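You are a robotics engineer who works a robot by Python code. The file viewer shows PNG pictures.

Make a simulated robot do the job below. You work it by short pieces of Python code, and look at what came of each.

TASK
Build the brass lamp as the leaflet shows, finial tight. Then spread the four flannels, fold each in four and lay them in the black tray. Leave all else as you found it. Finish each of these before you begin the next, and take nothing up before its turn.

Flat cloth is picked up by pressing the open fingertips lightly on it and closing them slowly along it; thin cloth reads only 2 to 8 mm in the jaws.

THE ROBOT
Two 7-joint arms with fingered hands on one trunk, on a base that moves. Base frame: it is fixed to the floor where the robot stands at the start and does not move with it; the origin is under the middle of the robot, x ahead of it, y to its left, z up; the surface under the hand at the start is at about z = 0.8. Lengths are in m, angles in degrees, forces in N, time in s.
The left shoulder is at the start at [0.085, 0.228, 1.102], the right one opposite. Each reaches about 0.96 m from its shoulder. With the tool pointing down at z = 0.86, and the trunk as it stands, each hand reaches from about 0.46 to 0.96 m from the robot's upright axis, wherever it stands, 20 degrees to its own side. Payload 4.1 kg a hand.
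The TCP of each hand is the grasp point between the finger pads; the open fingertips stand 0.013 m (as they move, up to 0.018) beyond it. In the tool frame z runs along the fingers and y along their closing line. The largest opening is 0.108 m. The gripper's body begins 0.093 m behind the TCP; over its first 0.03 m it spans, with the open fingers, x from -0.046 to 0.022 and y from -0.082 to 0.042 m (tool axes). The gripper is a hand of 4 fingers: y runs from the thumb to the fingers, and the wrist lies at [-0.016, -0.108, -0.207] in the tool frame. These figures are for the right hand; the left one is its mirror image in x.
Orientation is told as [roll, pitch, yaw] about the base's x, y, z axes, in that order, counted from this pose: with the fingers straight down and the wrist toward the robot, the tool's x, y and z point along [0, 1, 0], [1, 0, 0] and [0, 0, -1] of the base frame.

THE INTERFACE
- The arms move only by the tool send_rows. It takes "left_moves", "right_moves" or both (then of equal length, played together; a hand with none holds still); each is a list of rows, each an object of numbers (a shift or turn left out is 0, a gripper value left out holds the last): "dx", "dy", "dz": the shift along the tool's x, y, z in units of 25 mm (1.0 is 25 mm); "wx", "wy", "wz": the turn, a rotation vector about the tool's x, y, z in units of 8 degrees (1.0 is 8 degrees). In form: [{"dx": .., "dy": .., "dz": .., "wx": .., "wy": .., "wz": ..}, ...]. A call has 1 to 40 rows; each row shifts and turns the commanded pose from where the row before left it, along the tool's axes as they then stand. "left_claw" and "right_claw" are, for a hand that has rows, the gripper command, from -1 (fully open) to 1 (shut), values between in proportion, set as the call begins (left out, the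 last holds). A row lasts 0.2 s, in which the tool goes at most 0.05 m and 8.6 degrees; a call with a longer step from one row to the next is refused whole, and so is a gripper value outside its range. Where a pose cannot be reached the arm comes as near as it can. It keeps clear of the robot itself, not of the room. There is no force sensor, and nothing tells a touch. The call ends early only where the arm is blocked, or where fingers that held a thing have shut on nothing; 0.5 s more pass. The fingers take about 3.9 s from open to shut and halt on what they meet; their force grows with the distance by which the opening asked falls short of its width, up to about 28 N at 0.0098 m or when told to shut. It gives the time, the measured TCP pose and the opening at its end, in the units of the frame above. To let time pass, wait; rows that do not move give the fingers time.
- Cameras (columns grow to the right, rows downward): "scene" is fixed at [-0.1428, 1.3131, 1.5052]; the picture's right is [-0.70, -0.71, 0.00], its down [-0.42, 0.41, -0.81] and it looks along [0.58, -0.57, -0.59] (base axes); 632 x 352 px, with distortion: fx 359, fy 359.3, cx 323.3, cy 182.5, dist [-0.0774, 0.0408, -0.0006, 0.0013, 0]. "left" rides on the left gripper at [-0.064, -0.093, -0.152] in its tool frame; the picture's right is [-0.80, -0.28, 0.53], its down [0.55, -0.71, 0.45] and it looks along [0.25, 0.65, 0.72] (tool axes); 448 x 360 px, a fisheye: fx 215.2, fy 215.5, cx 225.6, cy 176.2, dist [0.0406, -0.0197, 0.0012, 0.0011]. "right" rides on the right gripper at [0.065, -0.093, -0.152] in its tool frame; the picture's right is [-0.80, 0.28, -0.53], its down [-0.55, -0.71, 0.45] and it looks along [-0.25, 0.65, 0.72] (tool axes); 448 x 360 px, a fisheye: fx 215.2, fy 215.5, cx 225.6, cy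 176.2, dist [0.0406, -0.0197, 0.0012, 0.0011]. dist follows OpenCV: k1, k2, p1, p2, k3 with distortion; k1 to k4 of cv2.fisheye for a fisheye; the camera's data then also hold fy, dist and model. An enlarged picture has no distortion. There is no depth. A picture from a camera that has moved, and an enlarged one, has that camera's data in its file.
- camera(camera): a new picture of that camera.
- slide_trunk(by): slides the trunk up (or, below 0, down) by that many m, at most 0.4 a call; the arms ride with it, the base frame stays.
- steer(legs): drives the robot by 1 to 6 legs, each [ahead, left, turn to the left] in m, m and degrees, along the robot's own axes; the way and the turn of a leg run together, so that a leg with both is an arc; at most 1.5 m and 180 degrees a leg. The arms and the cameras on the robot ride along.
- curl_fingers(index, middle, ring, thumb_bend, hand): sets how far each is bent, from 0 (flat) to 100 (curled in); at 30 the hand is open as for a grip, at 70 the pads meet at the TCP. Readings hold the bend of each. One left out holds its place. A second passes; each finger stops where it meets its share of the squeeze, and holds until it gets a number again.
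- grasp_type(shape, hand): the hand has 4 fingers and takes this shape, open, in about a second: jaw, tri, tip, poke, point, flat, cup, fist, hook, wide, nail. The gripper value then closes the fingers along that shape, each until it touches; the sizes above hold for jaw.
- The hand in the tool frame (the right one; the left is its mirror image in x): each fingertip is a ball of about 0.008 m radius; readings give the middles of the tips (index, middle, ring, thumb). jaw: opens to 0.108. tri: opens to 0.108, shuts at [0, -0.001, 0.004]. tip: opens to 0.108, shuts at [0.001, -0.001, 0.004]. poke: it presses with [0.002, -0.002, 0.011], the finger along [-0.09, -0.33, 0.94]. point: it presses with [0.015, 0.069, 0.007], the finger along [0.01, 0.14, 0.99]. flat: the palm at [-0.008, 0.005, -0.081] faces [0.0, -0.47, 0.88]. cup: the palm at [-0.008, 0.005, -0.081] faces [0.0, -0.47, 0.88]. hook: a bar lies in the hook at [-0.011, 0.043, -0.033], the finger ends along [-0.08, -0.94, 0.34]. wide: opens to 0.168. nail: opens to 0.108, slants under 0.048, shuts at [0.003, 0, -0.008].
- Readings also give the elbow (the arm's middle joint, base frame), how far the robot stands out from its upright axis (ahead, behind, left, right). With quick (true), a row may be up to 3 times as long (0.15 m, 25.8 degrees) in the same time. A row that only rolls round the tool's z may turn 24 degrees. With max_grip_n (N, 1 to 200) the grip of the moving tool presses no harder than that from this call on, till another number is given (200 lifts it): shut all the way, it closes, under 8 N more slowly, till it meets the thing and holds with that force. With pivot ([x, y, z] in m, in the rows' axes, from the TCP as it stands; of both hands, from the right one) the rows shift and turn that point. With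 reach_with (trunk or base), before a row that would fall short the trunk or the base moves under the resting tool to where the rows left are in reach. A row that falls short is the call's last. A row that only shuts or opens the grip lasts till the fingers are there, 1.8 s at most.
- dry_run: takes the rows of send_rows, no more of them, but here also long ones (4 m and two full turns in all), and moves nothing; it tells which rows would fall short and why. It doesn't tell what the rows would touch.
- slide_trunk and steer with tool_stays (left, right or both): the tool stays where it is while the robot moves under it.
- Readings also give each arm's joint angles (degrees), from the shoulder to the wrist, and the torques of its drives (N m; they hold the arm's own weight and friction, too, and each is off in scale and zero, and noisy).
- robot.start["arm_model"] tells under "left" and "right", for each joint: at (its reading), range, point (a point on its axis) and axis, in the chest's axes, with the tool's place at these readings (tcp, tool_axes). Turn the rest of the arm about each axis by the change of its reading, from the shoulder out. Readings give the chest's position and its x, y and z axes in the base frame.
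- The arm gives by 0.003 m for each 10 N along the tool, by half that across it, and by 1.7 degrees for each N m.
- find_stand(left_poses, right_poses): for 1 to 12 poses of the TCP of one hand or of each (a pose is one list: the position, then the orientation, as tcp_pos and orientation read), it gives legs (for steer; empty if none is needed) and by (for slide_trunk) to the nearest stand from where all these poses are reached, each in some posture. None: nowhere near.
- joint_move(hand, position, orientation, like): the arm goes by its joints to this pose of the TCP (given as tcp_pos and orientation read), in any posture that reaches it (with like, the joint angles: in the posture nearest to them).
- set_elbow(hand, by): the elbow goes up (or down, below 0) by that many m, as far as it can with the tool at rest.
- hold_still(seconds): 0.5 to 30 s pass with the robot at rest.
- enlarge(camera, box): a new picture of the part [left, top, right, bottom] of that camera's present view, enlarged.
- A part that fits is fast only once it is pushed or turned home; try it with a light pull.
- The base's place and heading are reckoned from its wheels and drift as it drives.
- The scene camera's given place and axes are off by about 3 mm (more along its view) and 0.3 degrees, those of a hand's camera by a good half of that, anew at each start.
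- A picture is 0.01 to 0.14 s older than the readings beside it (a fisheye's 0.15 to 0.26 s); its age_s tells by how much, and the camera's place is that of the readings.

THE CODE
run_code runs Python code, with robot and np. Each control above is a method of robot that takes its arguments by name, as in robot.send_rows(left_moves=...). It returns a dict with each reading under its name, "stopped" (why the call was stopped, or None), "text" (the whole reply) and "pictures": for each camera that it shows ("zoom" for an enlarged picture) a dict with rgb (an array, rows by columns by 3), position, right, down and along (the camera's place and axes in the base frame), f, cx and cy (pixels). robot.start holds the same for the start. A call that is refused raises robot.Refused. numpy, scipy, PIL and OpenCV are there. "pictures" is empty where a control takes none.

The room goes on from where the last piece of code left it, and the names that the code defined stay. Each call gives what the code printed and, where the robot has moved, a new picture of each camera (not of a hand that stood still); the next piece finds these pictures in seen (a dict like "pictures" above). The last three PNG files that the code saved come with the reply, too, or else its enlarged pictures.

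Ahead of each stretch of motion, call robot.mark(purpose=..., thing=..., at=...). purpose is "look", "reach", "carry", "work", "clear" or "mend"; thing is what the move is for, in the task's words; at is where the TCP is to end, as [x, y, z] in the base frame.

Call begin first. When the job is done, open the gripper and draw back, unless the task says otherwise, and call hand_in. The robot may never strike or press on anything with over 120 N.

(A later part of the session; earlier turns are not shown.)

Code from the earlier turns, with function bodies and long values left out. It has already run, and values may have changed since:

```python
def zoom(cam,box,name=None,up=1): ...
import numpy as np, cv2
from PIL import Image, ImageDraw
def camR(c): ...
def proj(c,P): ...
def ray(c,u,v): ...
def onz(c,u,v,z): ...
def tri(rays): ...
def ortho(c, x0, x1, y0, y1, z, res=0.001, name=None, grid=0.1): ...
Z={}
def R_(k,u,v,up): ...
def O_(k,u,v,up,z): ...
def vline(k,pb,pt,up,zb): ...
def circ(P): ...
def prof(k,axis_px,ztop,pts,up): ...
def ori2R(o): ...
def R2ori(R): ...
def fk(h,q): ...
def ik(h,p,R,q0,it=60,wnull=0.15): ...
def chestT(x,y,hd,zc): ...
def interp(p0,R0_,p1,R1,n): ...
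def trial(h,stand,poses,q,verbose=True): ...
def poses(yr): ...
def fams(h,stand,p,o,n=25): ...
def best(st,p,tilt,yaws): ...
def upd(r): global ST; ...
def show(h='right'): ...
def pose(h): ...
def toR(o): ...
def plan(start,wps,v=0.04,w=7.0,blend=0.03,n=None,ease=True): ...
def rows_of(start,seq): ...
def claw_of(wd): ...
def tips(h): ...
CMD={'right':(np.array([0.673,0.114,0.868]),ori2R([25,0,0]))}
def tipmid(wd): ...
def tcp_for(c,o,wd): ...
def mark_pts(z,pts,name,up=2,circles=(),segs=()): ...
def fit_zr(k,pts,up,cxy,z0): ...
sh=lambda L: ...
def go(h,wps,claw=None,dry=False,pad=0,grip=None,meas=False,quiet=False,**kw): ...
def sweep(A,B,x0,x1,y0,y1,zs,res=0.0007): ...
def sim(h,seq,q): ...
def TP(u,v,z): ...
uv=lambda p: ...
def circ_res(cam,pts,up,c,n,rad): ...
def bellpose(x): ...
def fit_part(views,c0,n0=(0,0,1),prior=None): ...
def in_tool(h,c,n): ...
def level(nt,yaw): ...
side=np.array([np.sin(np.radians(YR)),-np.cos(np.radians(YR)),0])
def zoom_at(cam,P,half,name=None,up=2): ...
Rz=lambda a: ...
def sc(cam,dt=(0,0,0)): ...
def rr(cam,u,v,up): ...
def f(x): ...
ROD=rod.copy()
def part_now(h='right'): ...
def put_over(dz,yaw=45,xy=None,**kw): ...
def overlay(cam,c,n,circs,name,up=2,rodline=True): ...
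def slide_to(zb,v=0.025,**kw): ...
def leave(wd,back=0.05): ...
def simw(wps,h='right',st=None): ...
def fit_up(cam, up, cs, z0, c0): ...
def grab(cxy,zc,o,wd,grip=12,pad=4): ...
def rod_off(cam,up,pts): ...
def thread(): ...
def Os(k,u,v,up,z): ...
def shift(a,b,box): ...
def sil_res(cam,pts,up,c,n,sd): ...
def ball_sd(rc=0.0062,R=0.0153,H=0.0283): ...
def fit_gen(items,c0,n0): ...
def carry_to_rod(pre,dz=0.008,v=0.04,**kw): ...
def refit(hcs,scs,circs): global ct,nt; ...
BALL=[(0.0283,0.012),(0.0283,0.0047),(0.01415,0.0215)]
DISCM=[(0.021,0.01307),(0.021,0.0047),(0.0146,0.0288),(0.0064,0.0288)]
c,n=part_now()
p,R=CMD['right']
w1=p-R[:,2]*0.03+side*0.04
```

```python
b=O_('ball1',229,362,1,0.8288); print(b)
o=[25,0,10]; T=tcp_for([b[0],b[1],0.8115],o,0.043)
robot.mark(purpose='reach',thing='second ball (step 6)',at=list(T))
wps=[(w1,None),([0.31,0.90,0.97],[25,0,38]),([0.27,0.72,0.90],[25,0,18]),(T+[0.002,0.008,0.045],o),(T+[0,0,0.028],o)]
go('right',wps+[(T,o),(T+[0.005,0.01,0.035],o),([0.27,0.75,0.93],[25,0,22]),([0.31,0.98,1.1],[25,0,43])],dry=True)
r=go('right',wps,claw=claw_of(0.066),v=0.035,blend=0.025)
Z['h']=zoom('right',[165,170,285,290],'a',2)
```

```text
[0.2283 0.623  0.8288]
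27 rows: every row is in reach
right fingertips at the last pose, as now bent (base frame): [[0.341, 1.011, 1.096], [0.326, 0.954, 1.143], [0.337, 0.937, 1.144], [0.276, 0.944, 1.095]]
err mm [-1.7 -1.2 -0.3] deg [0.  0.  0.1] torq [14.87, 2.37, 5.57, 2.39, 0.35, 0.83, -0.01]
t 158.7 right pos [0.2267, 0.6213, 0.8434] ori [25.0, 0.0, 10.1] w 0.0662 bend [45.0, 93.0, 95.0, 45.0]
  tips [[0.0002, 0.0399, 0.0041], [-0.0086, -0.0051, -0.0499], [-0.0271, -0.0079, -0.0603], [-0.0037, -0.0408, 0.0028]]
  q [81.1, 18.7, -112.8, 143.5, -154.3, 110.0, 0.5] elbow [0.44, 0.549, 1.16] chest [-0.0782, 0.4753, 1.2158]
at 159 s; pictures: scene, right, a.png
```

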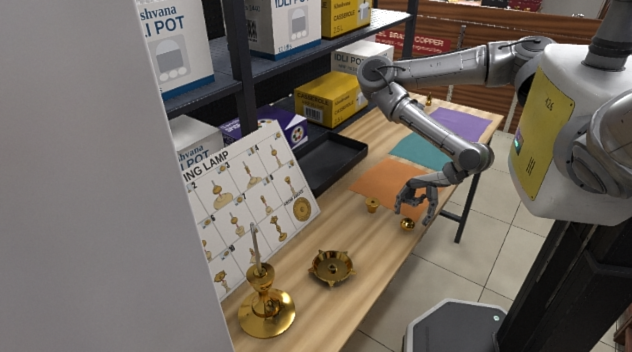

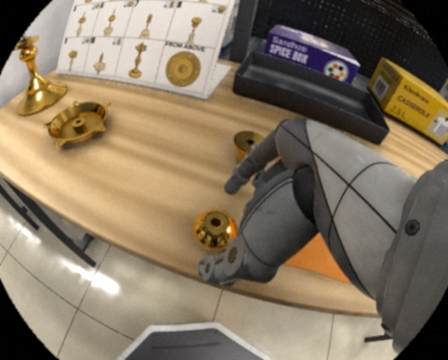

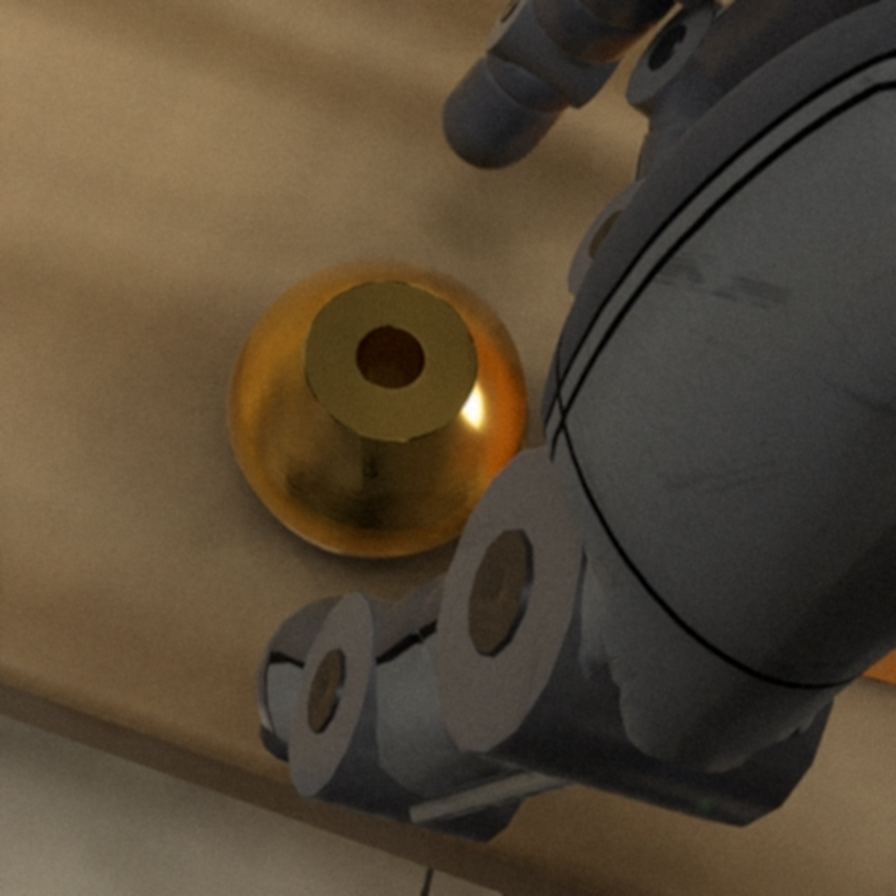

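```python
b=O_('h',390,356,2,0.8288); print(b)
T=tcp_for([b[0],b[1],0.8112],o,0.043); p,_=pose('right')
r=go('right',[(CMD['right'][0]+T-p,None)],v=0.014,quiet=True); print(tips('right')[[0,3]])
grab(b,0.8112,o,0.043)
Z['h0']=zoom('right',[165,160,285,280],'a',2); P0=pose('right')
robot.mark(purpose='carry',thing='second ball (step 6)',at=[0.276,1.082,0.962])
r=go('right',[(CMD['right'][0]+[0.004,0.012,0.028],None)],v=0.012)
Z['h']=zoom('right',[165,160,285,280],'b',2)
```

```text
[0.2292 0.6271 0.8288]
err mm [-1.9 -1.  -0.3] deg [0.  0.  0.1] torq [15.19, 3.06, 4.98, 2.59, 0.41, 0.81, -0.06]
[[0.268  0.6357 0.8119]
 [0.1893 0.6175 0.8114]]
shift mm [ 0.2 -0.2 -0.1]
err mm [-1.9 -0.6 -0.6] deg [0.  0.  0.1] torq [15.87, 2.94, 4.9, 2.73, 0.29, 1.16, 0.09]
w 0.0372 tips [[0.2535, 0.6342, 0.8121], [0.2041, 0.6215, 0.8112]]
err mm [-1.6 -1.7  0.4] deg [0.  0.  0.1] torq [16.84, 4.37, 5.55, 2.64, 0.39, 1.22, 0.07]
t 165.1 right pos [0.2335, 0.6379, 0.8441] ori [25.0, 0.0, 10.1] w 0.0371 bend [57.0, 100.0, 100.0, 56.0]
  tips [[0.0013, 0.0252, 0.0039], [-0.009, -0.0013, -0.0628], [-0.0266, -0.0045, -0.0707], [-0.0026, -0.0257, 0.0031]]
  q [91.7, 12.0, -118.8, 140.1, -148.5, 101.7, 12.0] elbow [0.406, 0.601, 1.216] chest [-0.0784, 0.4757, 1.2161]
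at 165 s; pictures: scene, right, a.png, b.png
```

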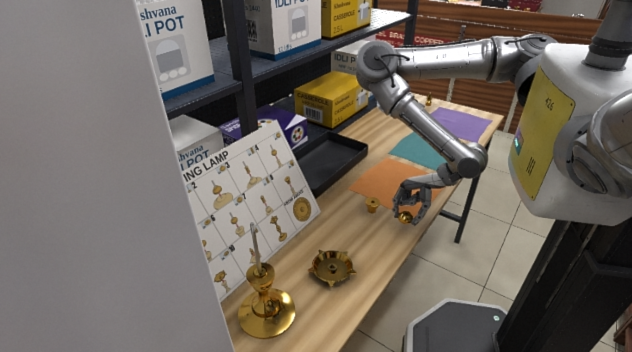

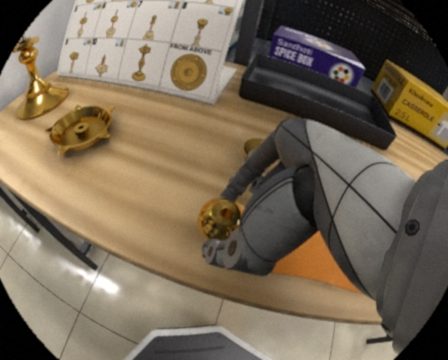

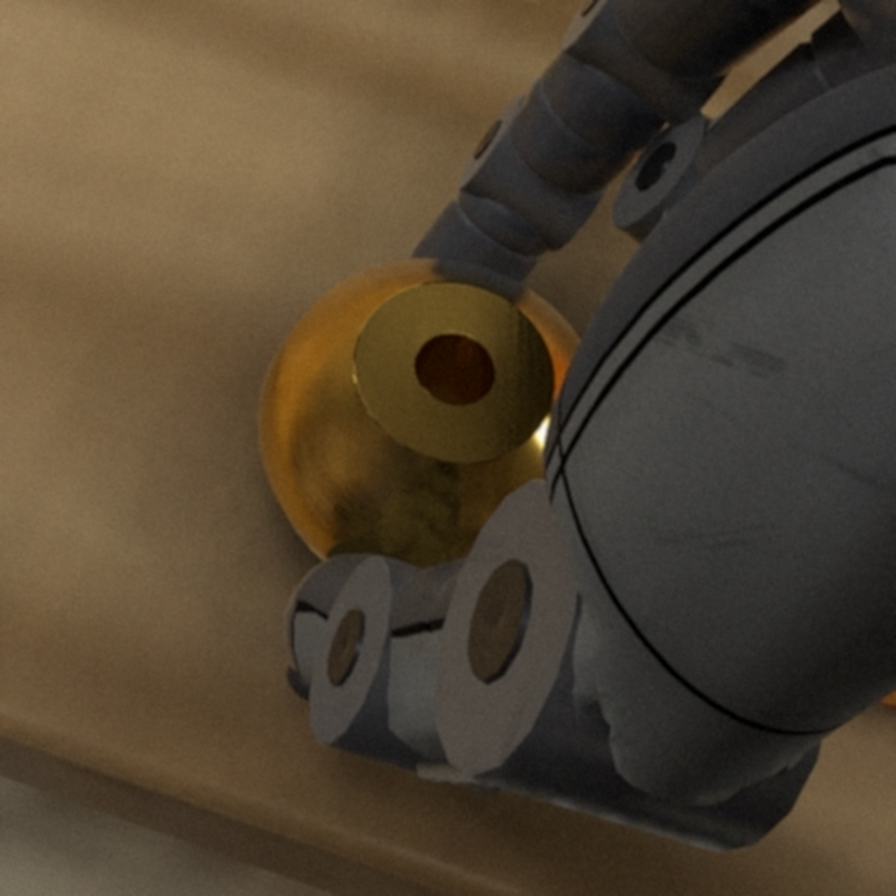

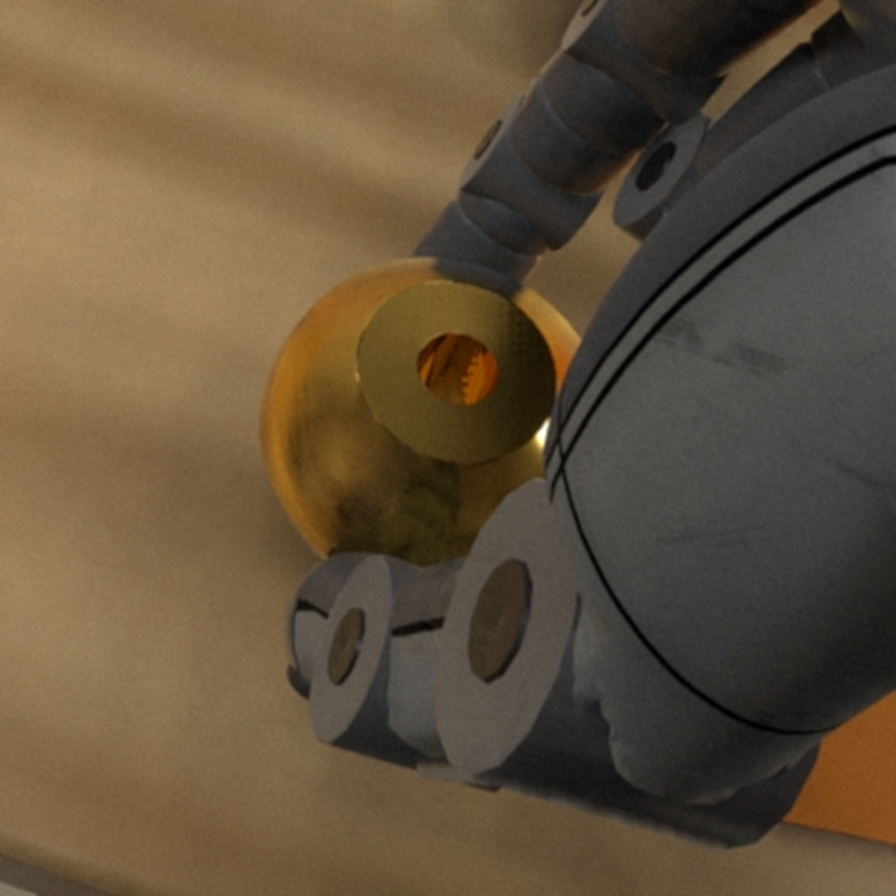

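```python
c0=pose('right')[0]-[0,0,0.015]
c,n,e=fit_gen([(Z['h'],2,[(0.0283,0.012,[(357,362),(448,280),(555,385),(462,463),(388,432),(525,308)]),(0.0283,0.0047,[(417,367),(455,333),(498,372),(460,405)]),(None,ball_sd(),[(260,430),(300,320),(415,257),(545,300),(578,336),(282,510),(320,553)])])],c0,np.array([0,0,1.]))
print(c,n,e); ct,nt=in_tool('right',c,n); print(ct,nt,R2ori(level(nt,45)))
```

```text
[0.2313 0.6375 0.8333] [-0.0018 -0.056   0.9984] 0.0003460467470509359
[-0.0046 -0.0022  0.0098] [ 0.3723 -0.0115 -0.928 ] [21.8594  0.6611 45.    ]
at 165 s; pictures: none, as the robot has not moved
```

```python
carry_to_rod([([0.27,0.75,0.93],22)],v=0.035)
```

```text
err mm [-1.1 -1.4 -0. ] deg [-0.14  0.06  0.1 ] torq [24.6, 12.2, 7.94, -6.95, 0.46, -0.85, 0.07]
t 169.0 right pos [0.2763, 1.0823, 1.0942] ori [21.8, 0.8, 45.1] w 0.0376 bend [57.0, 100.0, 100.0, 56.0]
  tips [[0.0013, 0.0252, 0.0039], [-0.009, -0.0013, -0.0628], [-0.0266, -0.0045, -0.0707], [-0.0026, -0.0257, 0.0031]]
  q [115.9, 11.1, -102.4, 59.9, -79.3, 39.9, -104.7] elbow [0.34, 0.627, 1.378] chest [-0.0779, 0.4771, 1.2169]
part-rod mm [-1.1 -1.4  8. ]
at 169 s; pictures: scene, right, a.png, b.png
```

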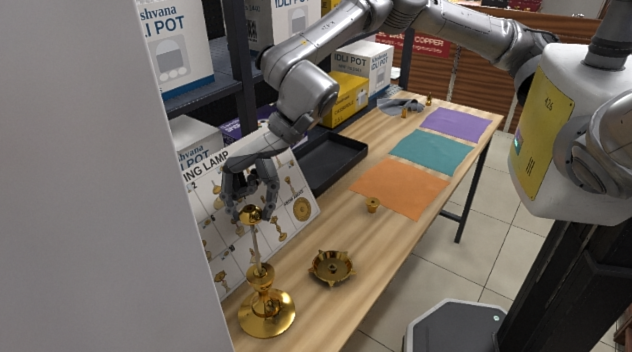

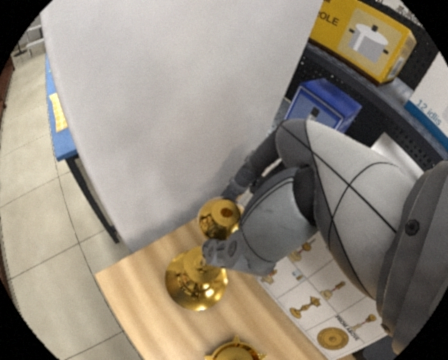

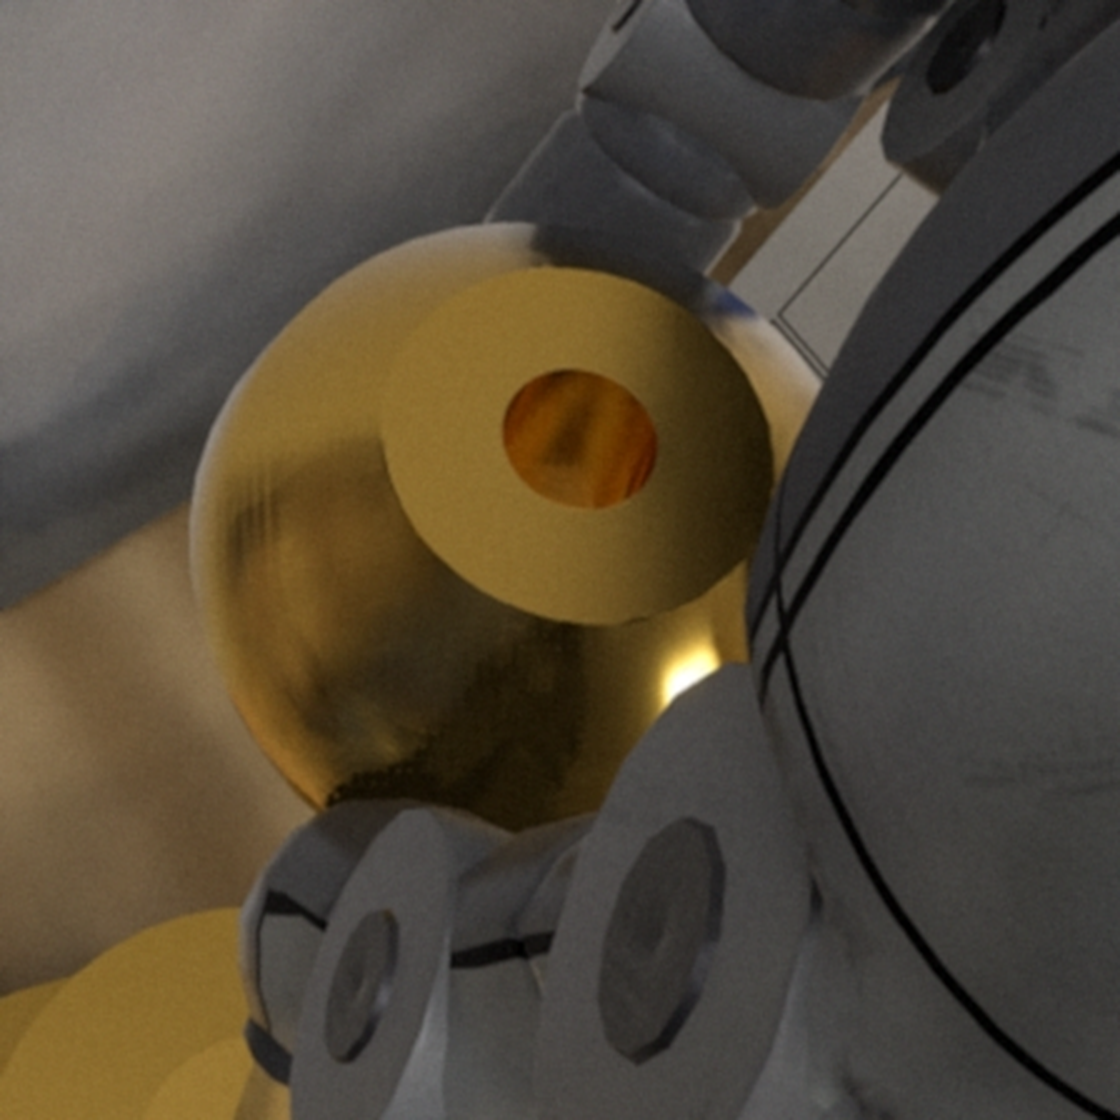

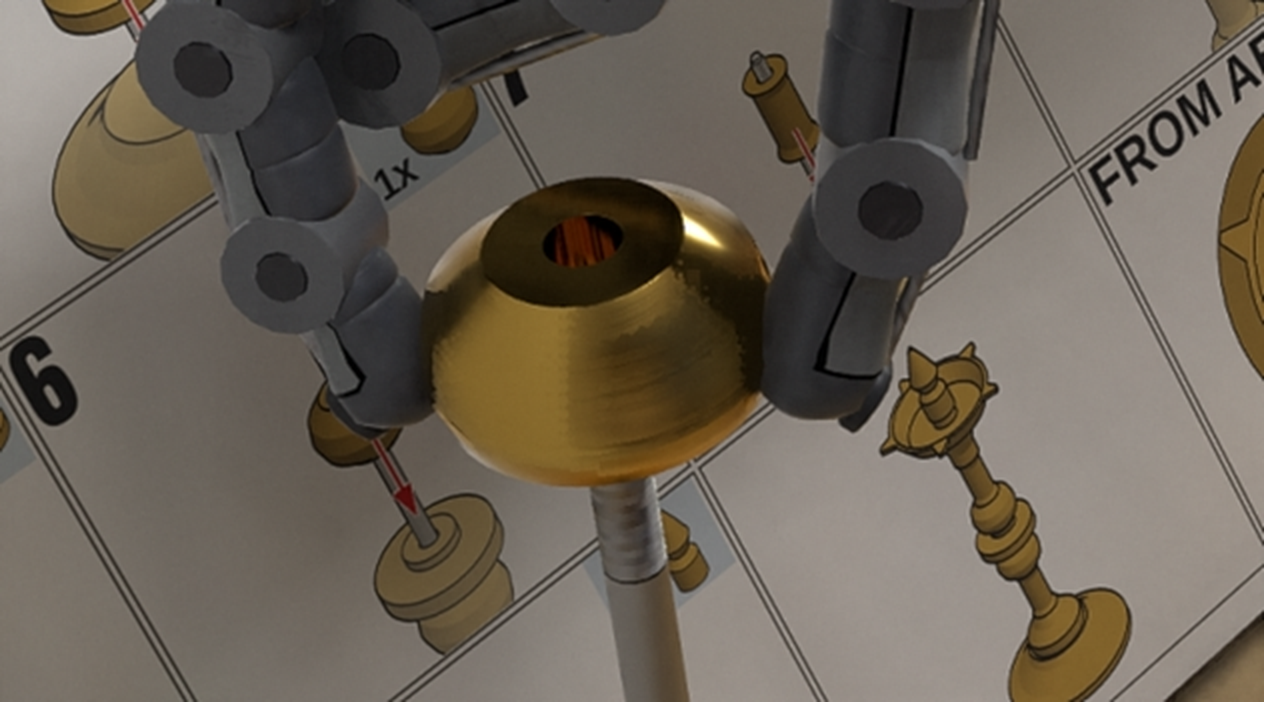

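```python
refit([(0.0283,0.012,[(381,425),(560,267),(774,470),(600,625),(450,570),(715,335),(430,318)]),(0.0283,0.0047,[(502,432),(573,368),(658,445),(587,509)]),(None,ball_sd(),[(190,540),(240,378),(370,260),(520,222),(770,322),(822,377),(232,705),(315,810)])],
      [(0.0283,0.012,[(481,255),(597,177),(683,228),(570,307),(525,195),(655,277)]),(0.0283,0.0047,[(543,245),(586,215),(622,237),(580,267)]),(None,ball_sd(),[(440,420),(500,468),(580,487),(690,460),(755,405),(440,268),(735,215)])],BALL)
print('rod off scene',rod_off(sc(Z['s']),2,[(637,570),(657,695)]))
ok=thread()
c,n=part_now(); Z['s']=zoom('scene',[222,195,284,243]); overlay(sc(Z['s']),c,n,BALL,'a')
```

```text
res mm 0.61 part-rod mm [-0.1 -0.7  6.9] axis [0.006 0.01  1.   ]
[-0.0051 -0.001   0.0107] [ 0.3739 -0.0024 -0.9275]
rod off scene [0.2, 0.2]
err mm [-1.8 -0.3 -0.1] deg [-0.22 -0.08  0.2 ] torq [24.29, 11.66, 8.13, -7.39, 0.44, -0.86, 0.12]
part-rod mm [-0.7  1.   1.9] axis [-0.002  0.001  1.   ] w 0.0371
err mm [-1.5 -1.1 -0.6] deg [-0.24 -0.29  0.2 ] torq [23.28, 12.22, 8.41, -7.81, 0.52, -0.73, 0.05]
part-rod mm [ 0.3 -0.7 -7.5] axis [-0.004  0.     1.   ] w 0.0371
entered -0.5
at 171 s; pictures: scene, right, a.png
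```

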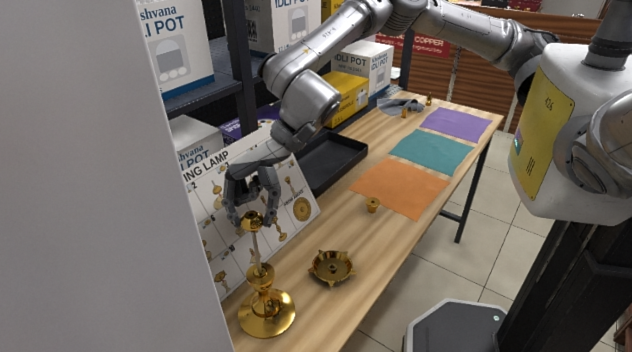

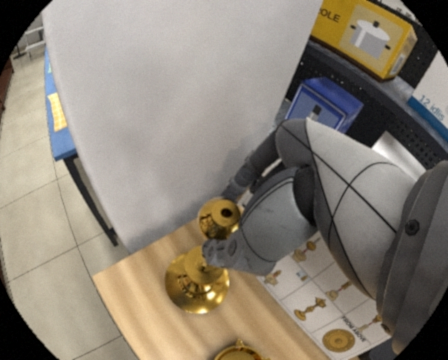

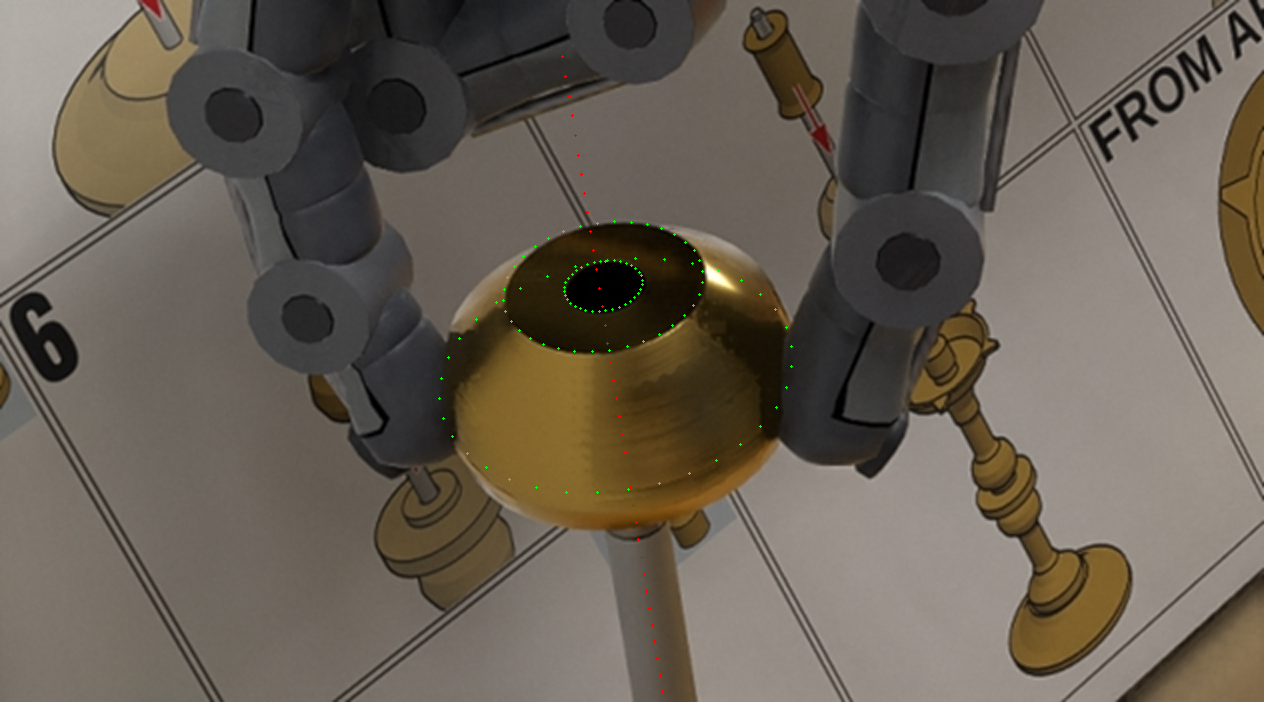

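```python
slide_to(0.99,v=0.022)
Z['h']=zoom('right',[150,80,330,260],'b',2)
e=(pose('right')[0]-CMD['right'][0])[2]
if e<0.001:
    slide_to(0.948,v=0.018)
    leave(0.064)
    Z['s']=zoom('scene',[220,225,320,310],'a',2)
    p,R=CMD['right']; w1=p-R[:,2]*0.03+side*0.04
    TUBE2=np.array([0.6682,0.0503]); o=[25,0,-65]; T=tcp_for([*TUBE2,0.8245],o,0.021)
    robot.mark(purpose='reach',thing='second tube (step 7)',at=list(T))
    wps=[(w1,None),([0.35,0.92,1.01],[25,0,38]),([0.46,0.74,1.02],[25,0,24]),([0.60,0.50,1.0],[25,0,-5]),([0.665,0.22,0.94],[25,0,-45]),(T+[0,0.008,0.07],o),(T+[0,0,0.045],o)]
    go('right',wps+[(T,o)],dry=True)
```

```text
err mm [-1.5 -1.1 -0.3] deg [-0.31 -0.22  0.3 ] torq [24.66, 11.32, 7.79, -6.74, 0.4, -0.63, 0.09]
part-rod mm [  0.   -0.1 -85.2] z 0.9903 w 0.025
err mm [-1.6 -1.2 -1. ] deg [-0.31 -0.22  0.2 ] torq [24.14, 10.3, 7.31, -7.13, 0.34, -0.7, 0.09]
part-rod mm [  -0.1   -0.1 -128.1] z 0.9474 w 0.0234
err mm [-1.5 -1.2 -0.2] deg [-0.31 -0.22  0.2 ] torq [22.88, 9.65, 6.7, -6.58, 0.29, -0.38, 0.05]
32 rows: every row is in reach
right fingertips at the last pose, as now bent (base frame): [[0.683, 0.012, 0.825], [0.636, 0.039, 0.871], [0.616, 0.034, 0.872], [0.645, 0.084, 0.824]]
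at 175 s; pictures: scene, right, b.png, a.png
```

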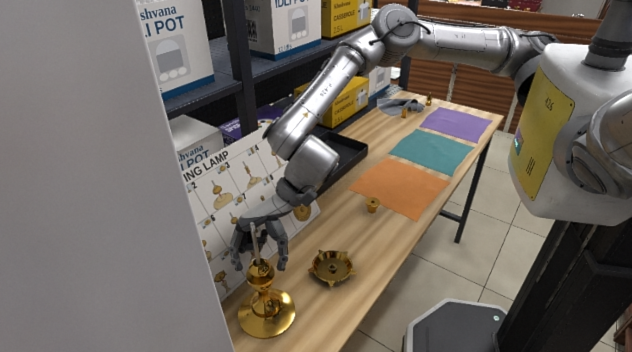

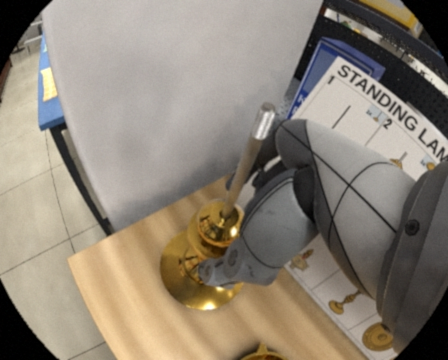

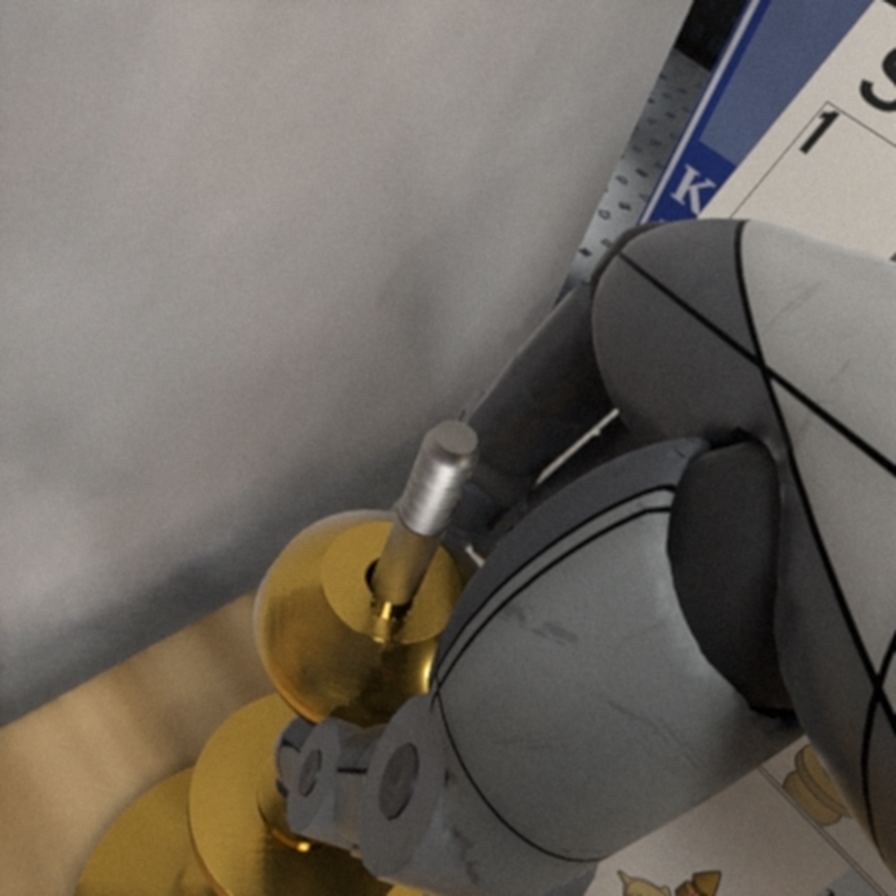

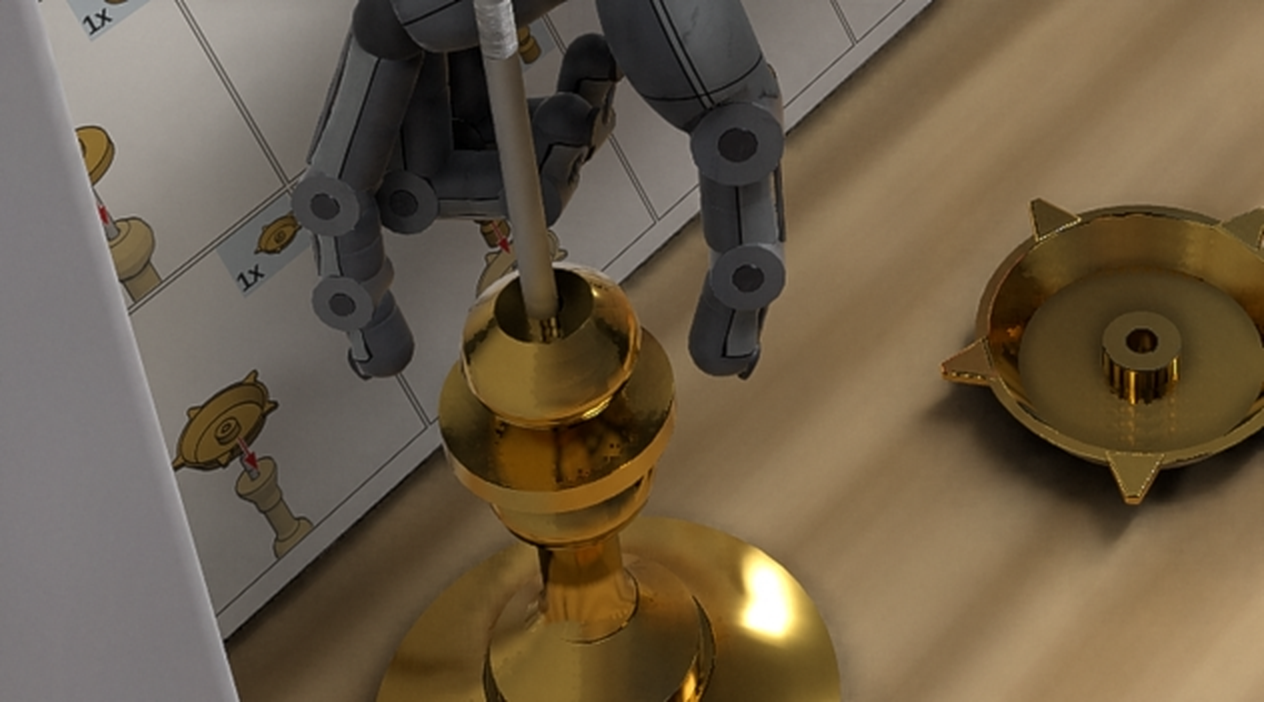

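```python
r=go('right',wps,claw=claw_of(0.05),v=0.04,blend=0.025)
Z['h']=zoom('right',[150,150,300,300],'a',2)
Z['s']=zoom('scene',[222,215,300,275],'b',2)
print(proj(sc(Z['s']),[ROD])*2+0.5)
```

```text
err mm [-1.6 -1.4  1. ] deg [-0.14 -0.18  0.2 ] torq [6.0, 4.18, 6.89, -4.2, -0.22, 0.54, -0.01]
t 182.6 right pos [0.6652, 0.0482, 0.8741] ori [25.1, -0.2, -64.8] w 0.0488 bend [51.0, 93.0, 95.0, 51.0]
  tips [[-0.0004, 0.0318, 0.0052], [-0.0094, -0.0043, -0.0509], [-0.0274, -0.0078, -0.0593], [-0.0031, -0.0332, 0.0039]]
  q [81.2, 110.2, -128.6, 97.0, -139.7, 39.9, -29.7] elbow [0.347, 0.03, 1.328] chest [-0.0775, 0.4724, 1.2164]
[[530.9733 100.2475]]
at 183 s; pictures: scene, right, a.png, b.png
```

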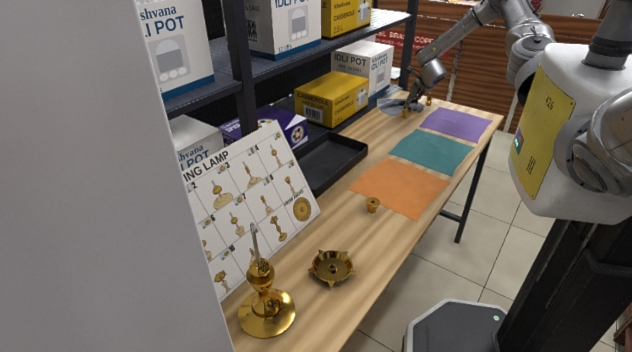

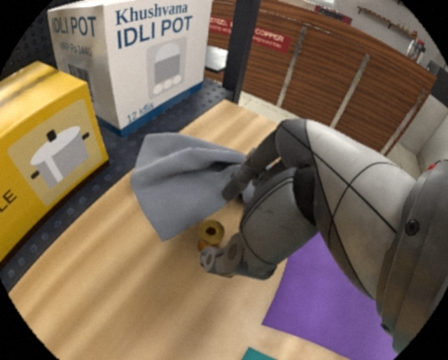

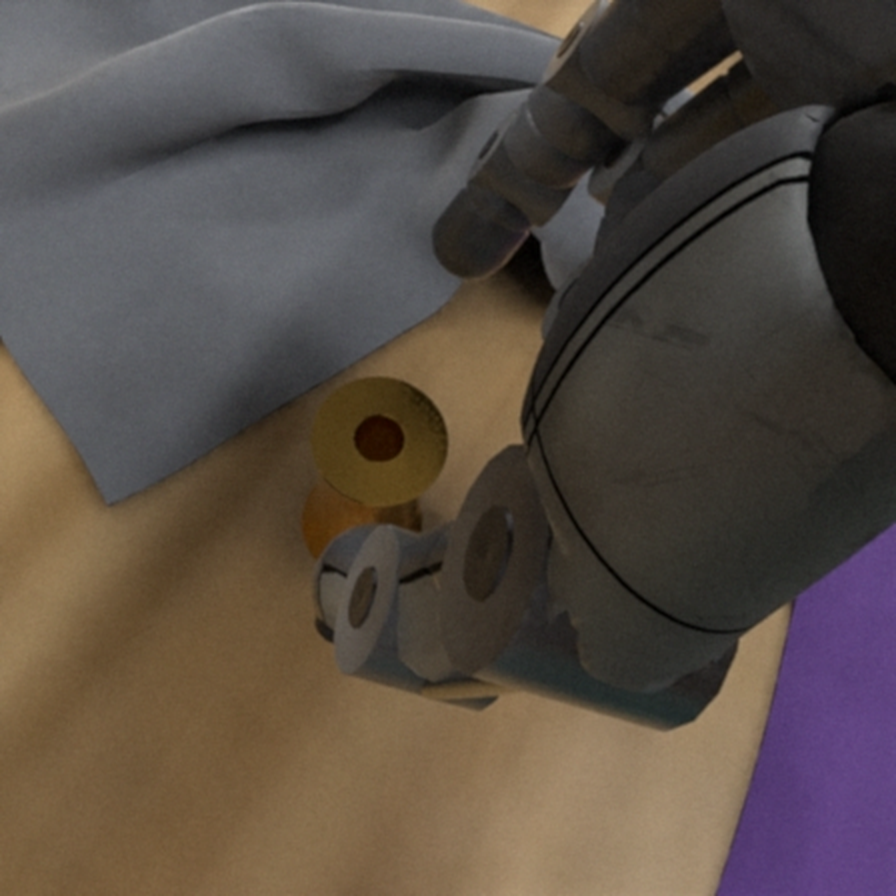

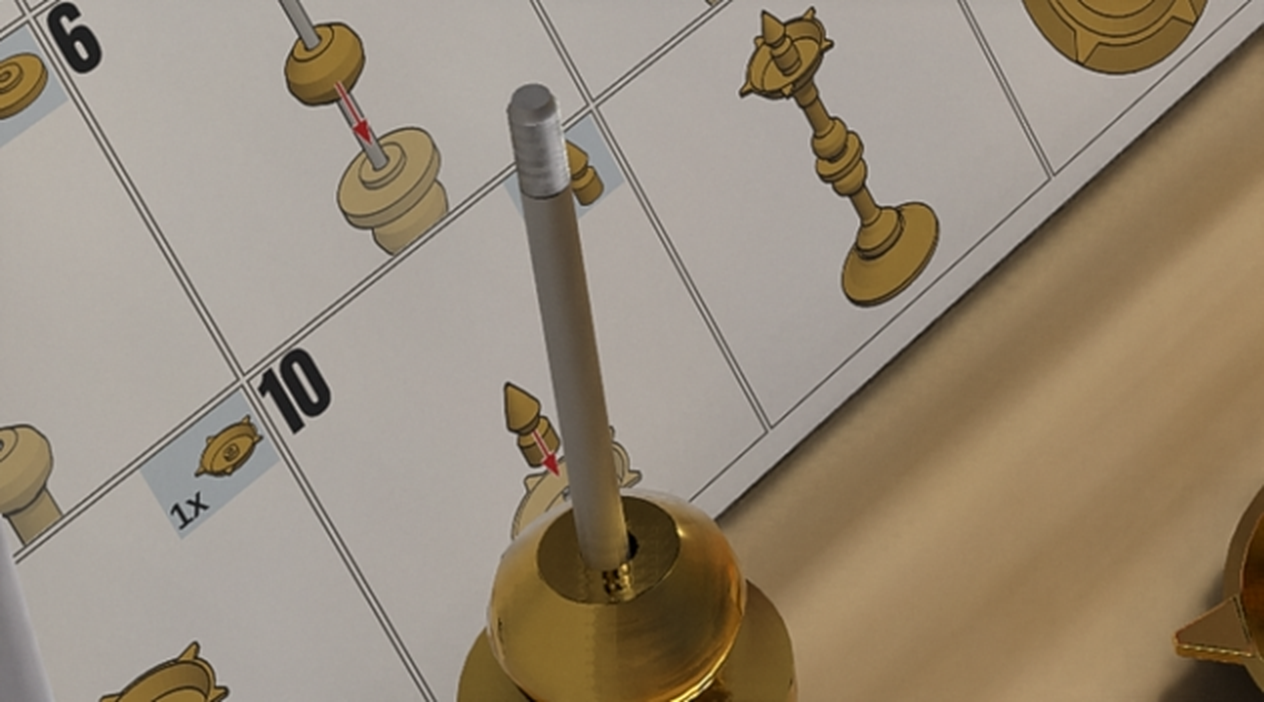

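```python
b=O_('h',379,438,2,0.8415); print(b,[O_('h',u,v,2,0.803) for u,v in [(110,504),(330,380),(450,300),(555,290)]])
o_,d_=rr(sc(Z['s']),609,549,2); t=(ROD[:2]-o_[:2])@d_[:2]/(d_[:2]@d_[:2]); print('ball top',o_+t*d_)
o=[25,0,-72]; T=tcp_for([b[0],b[1],0.8245],o,0.021); p,_=pose('right')
r=go('right',[(CMD['right'][0]+T-p,o)],v=0.018,claw=claw_of(0.04),quiet=True)
Z['h']=zoom('right',[165,150,285,270],'a',2)
```

```text
[0.6719 0.0501 0.8415] [array([0.7115, 0.0861, 0.803 ]), array([0.7003, 0.0322, 0.803 ]), array([ 0.6955, -0.0052,  0.803 ]), array([ 0.6787, -0.0275,  0.803 ])]
ball top [0.2756 1.0805 0.9719]
err mm [-2.  -2.1  0.6] deg [ 0. -0. -0.] torq [8.39, 9.97, 5.07, -3.88, -0.23, 0.67, -0.04]
at 184 s; pictures: scene, right, a.png
```

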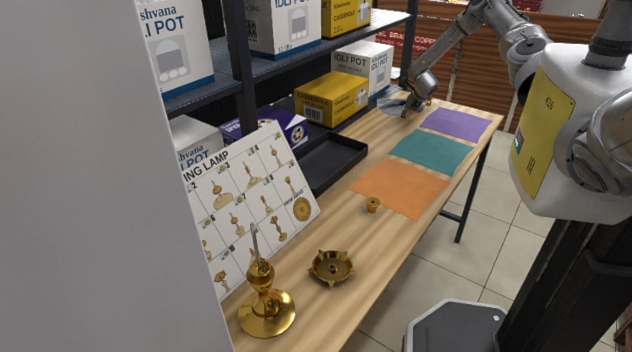

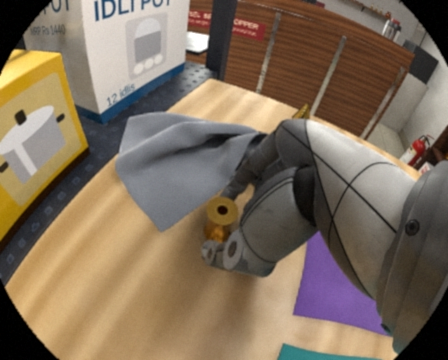

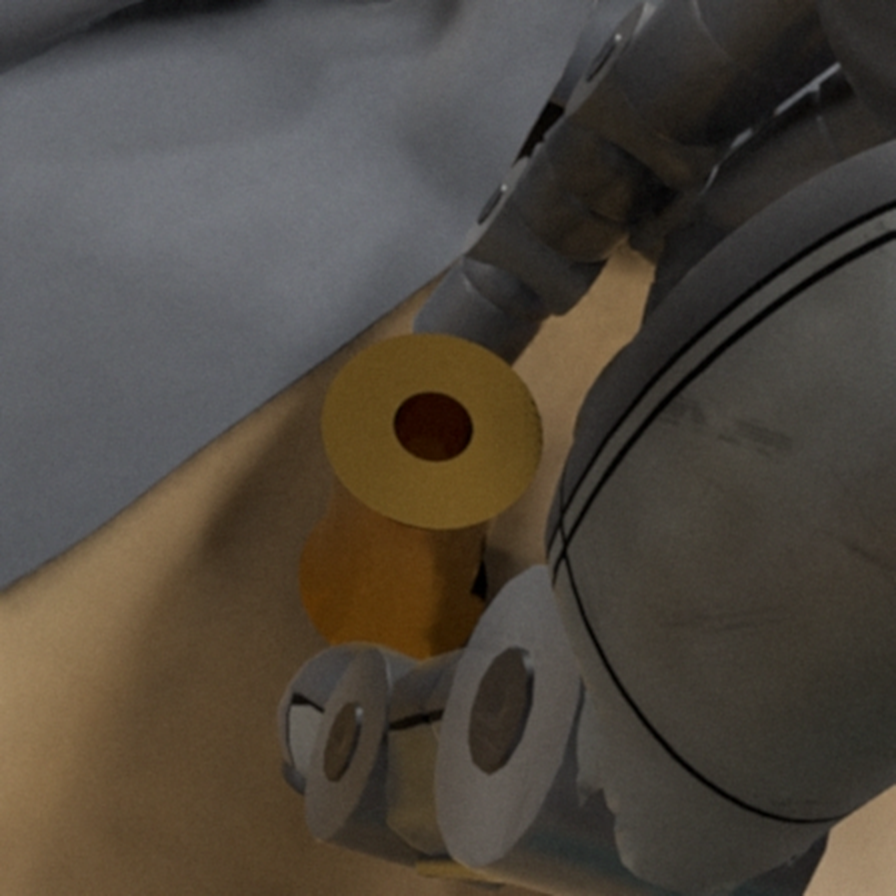

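```python
grab(O_('h',433,426,2,0.8415),0.8245,o,0.021)
Z['h']=zoom('right',[165,150,285,270],'c',2)
def dark_centre(z,guess,rad=14):
    g=cv2.GaussianBlur(z['rgb'].astype(float)[...,1],(0,0),1); u0,v0=guess; yy,xx=np.mgrid[:g.shape[0],:g.shape[1]]
    m=(np.hypot(xx-u0,yy-v0)<rad*3); th=(np.percentile(g[m],5)+np.percentile(g[m],60))/2
    n_,lab,st,cen=cv2.connectedComponentsWithStats(((g<th)&m).astype(np.uint8))
    i=min(range(1,n_),key=lambda i:np.hypot(*(cen[i]-guess))+ (1000 if st[i,4]<200 else 0)); return cen[i],st[i,4]
uvh,ar=dark_centre(Z['h'],np.array([216,222])); print(uvh*2,ar)
c=onz(Z['h'],*uvh,0.8415)-[0,0,0.0405]; ct,nt=in_tool('right',c,np.array([0,0,1.])); print(ct,nt)
robot.mark(purpose='carry',thing='second tube (step 7)',at=[0.276,1.082,1.0])
p,_=CMD['right']
carry_to_rod([(p+[0,0.005,0.05],-70),([0.665,0.22,0.96],-45),([0.59,0.50,1.05],-5),([0.45,0.76,1.10],24)])
```

```text
shift mm [-0.  -0.3  0.4]
err mm [-1.8 -1.8 -0.1] deg [ 0. -0. -0.] torq [8.11, 10.3, 5.49, -4.62, -0.34, 0.63, -0.05]
w 0.0133 tips [[0.6761, 0.0377, 0.8243], [0.6654, 0.0666, 0.8251]]
[420.6667 450.6883] 1107
[-0.0097 -0.0036  0.0247] [ 0.4226  0.     -0.9063]
err mm [-1.8 -1.4  0.1] deg [-0.14  0.    0.  ] torq [24.08, 9.73, 9.47, -4.13, 0.35, -0.65, 0.07]
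t 194.4 right pos [0.2781, 1.0815, 1.1101] ori [24.9, 0.1, 45.0] w 0.014 bend [65.0, 100.0, 100.0, 63.0]
  tips [[0.0005, 0.0126, 0.0038], [-0.009, -0.0018, -0.0642], [-0.0271, -0.0052, -0.0711], [-0.0002, -0.0182, 0.0026]]
  q [105.3, 13.6, -81.6, 61.9, -99.4, 50.8, -102.8] elbow [0.379, 0.615, 1.327] chest [-0.078, 0.4767, 1.2166]
part-rod mm [-1.8 -1.5  8.1]
at 194 s; pictures: scene, right, c.png, a.png, b.png
```

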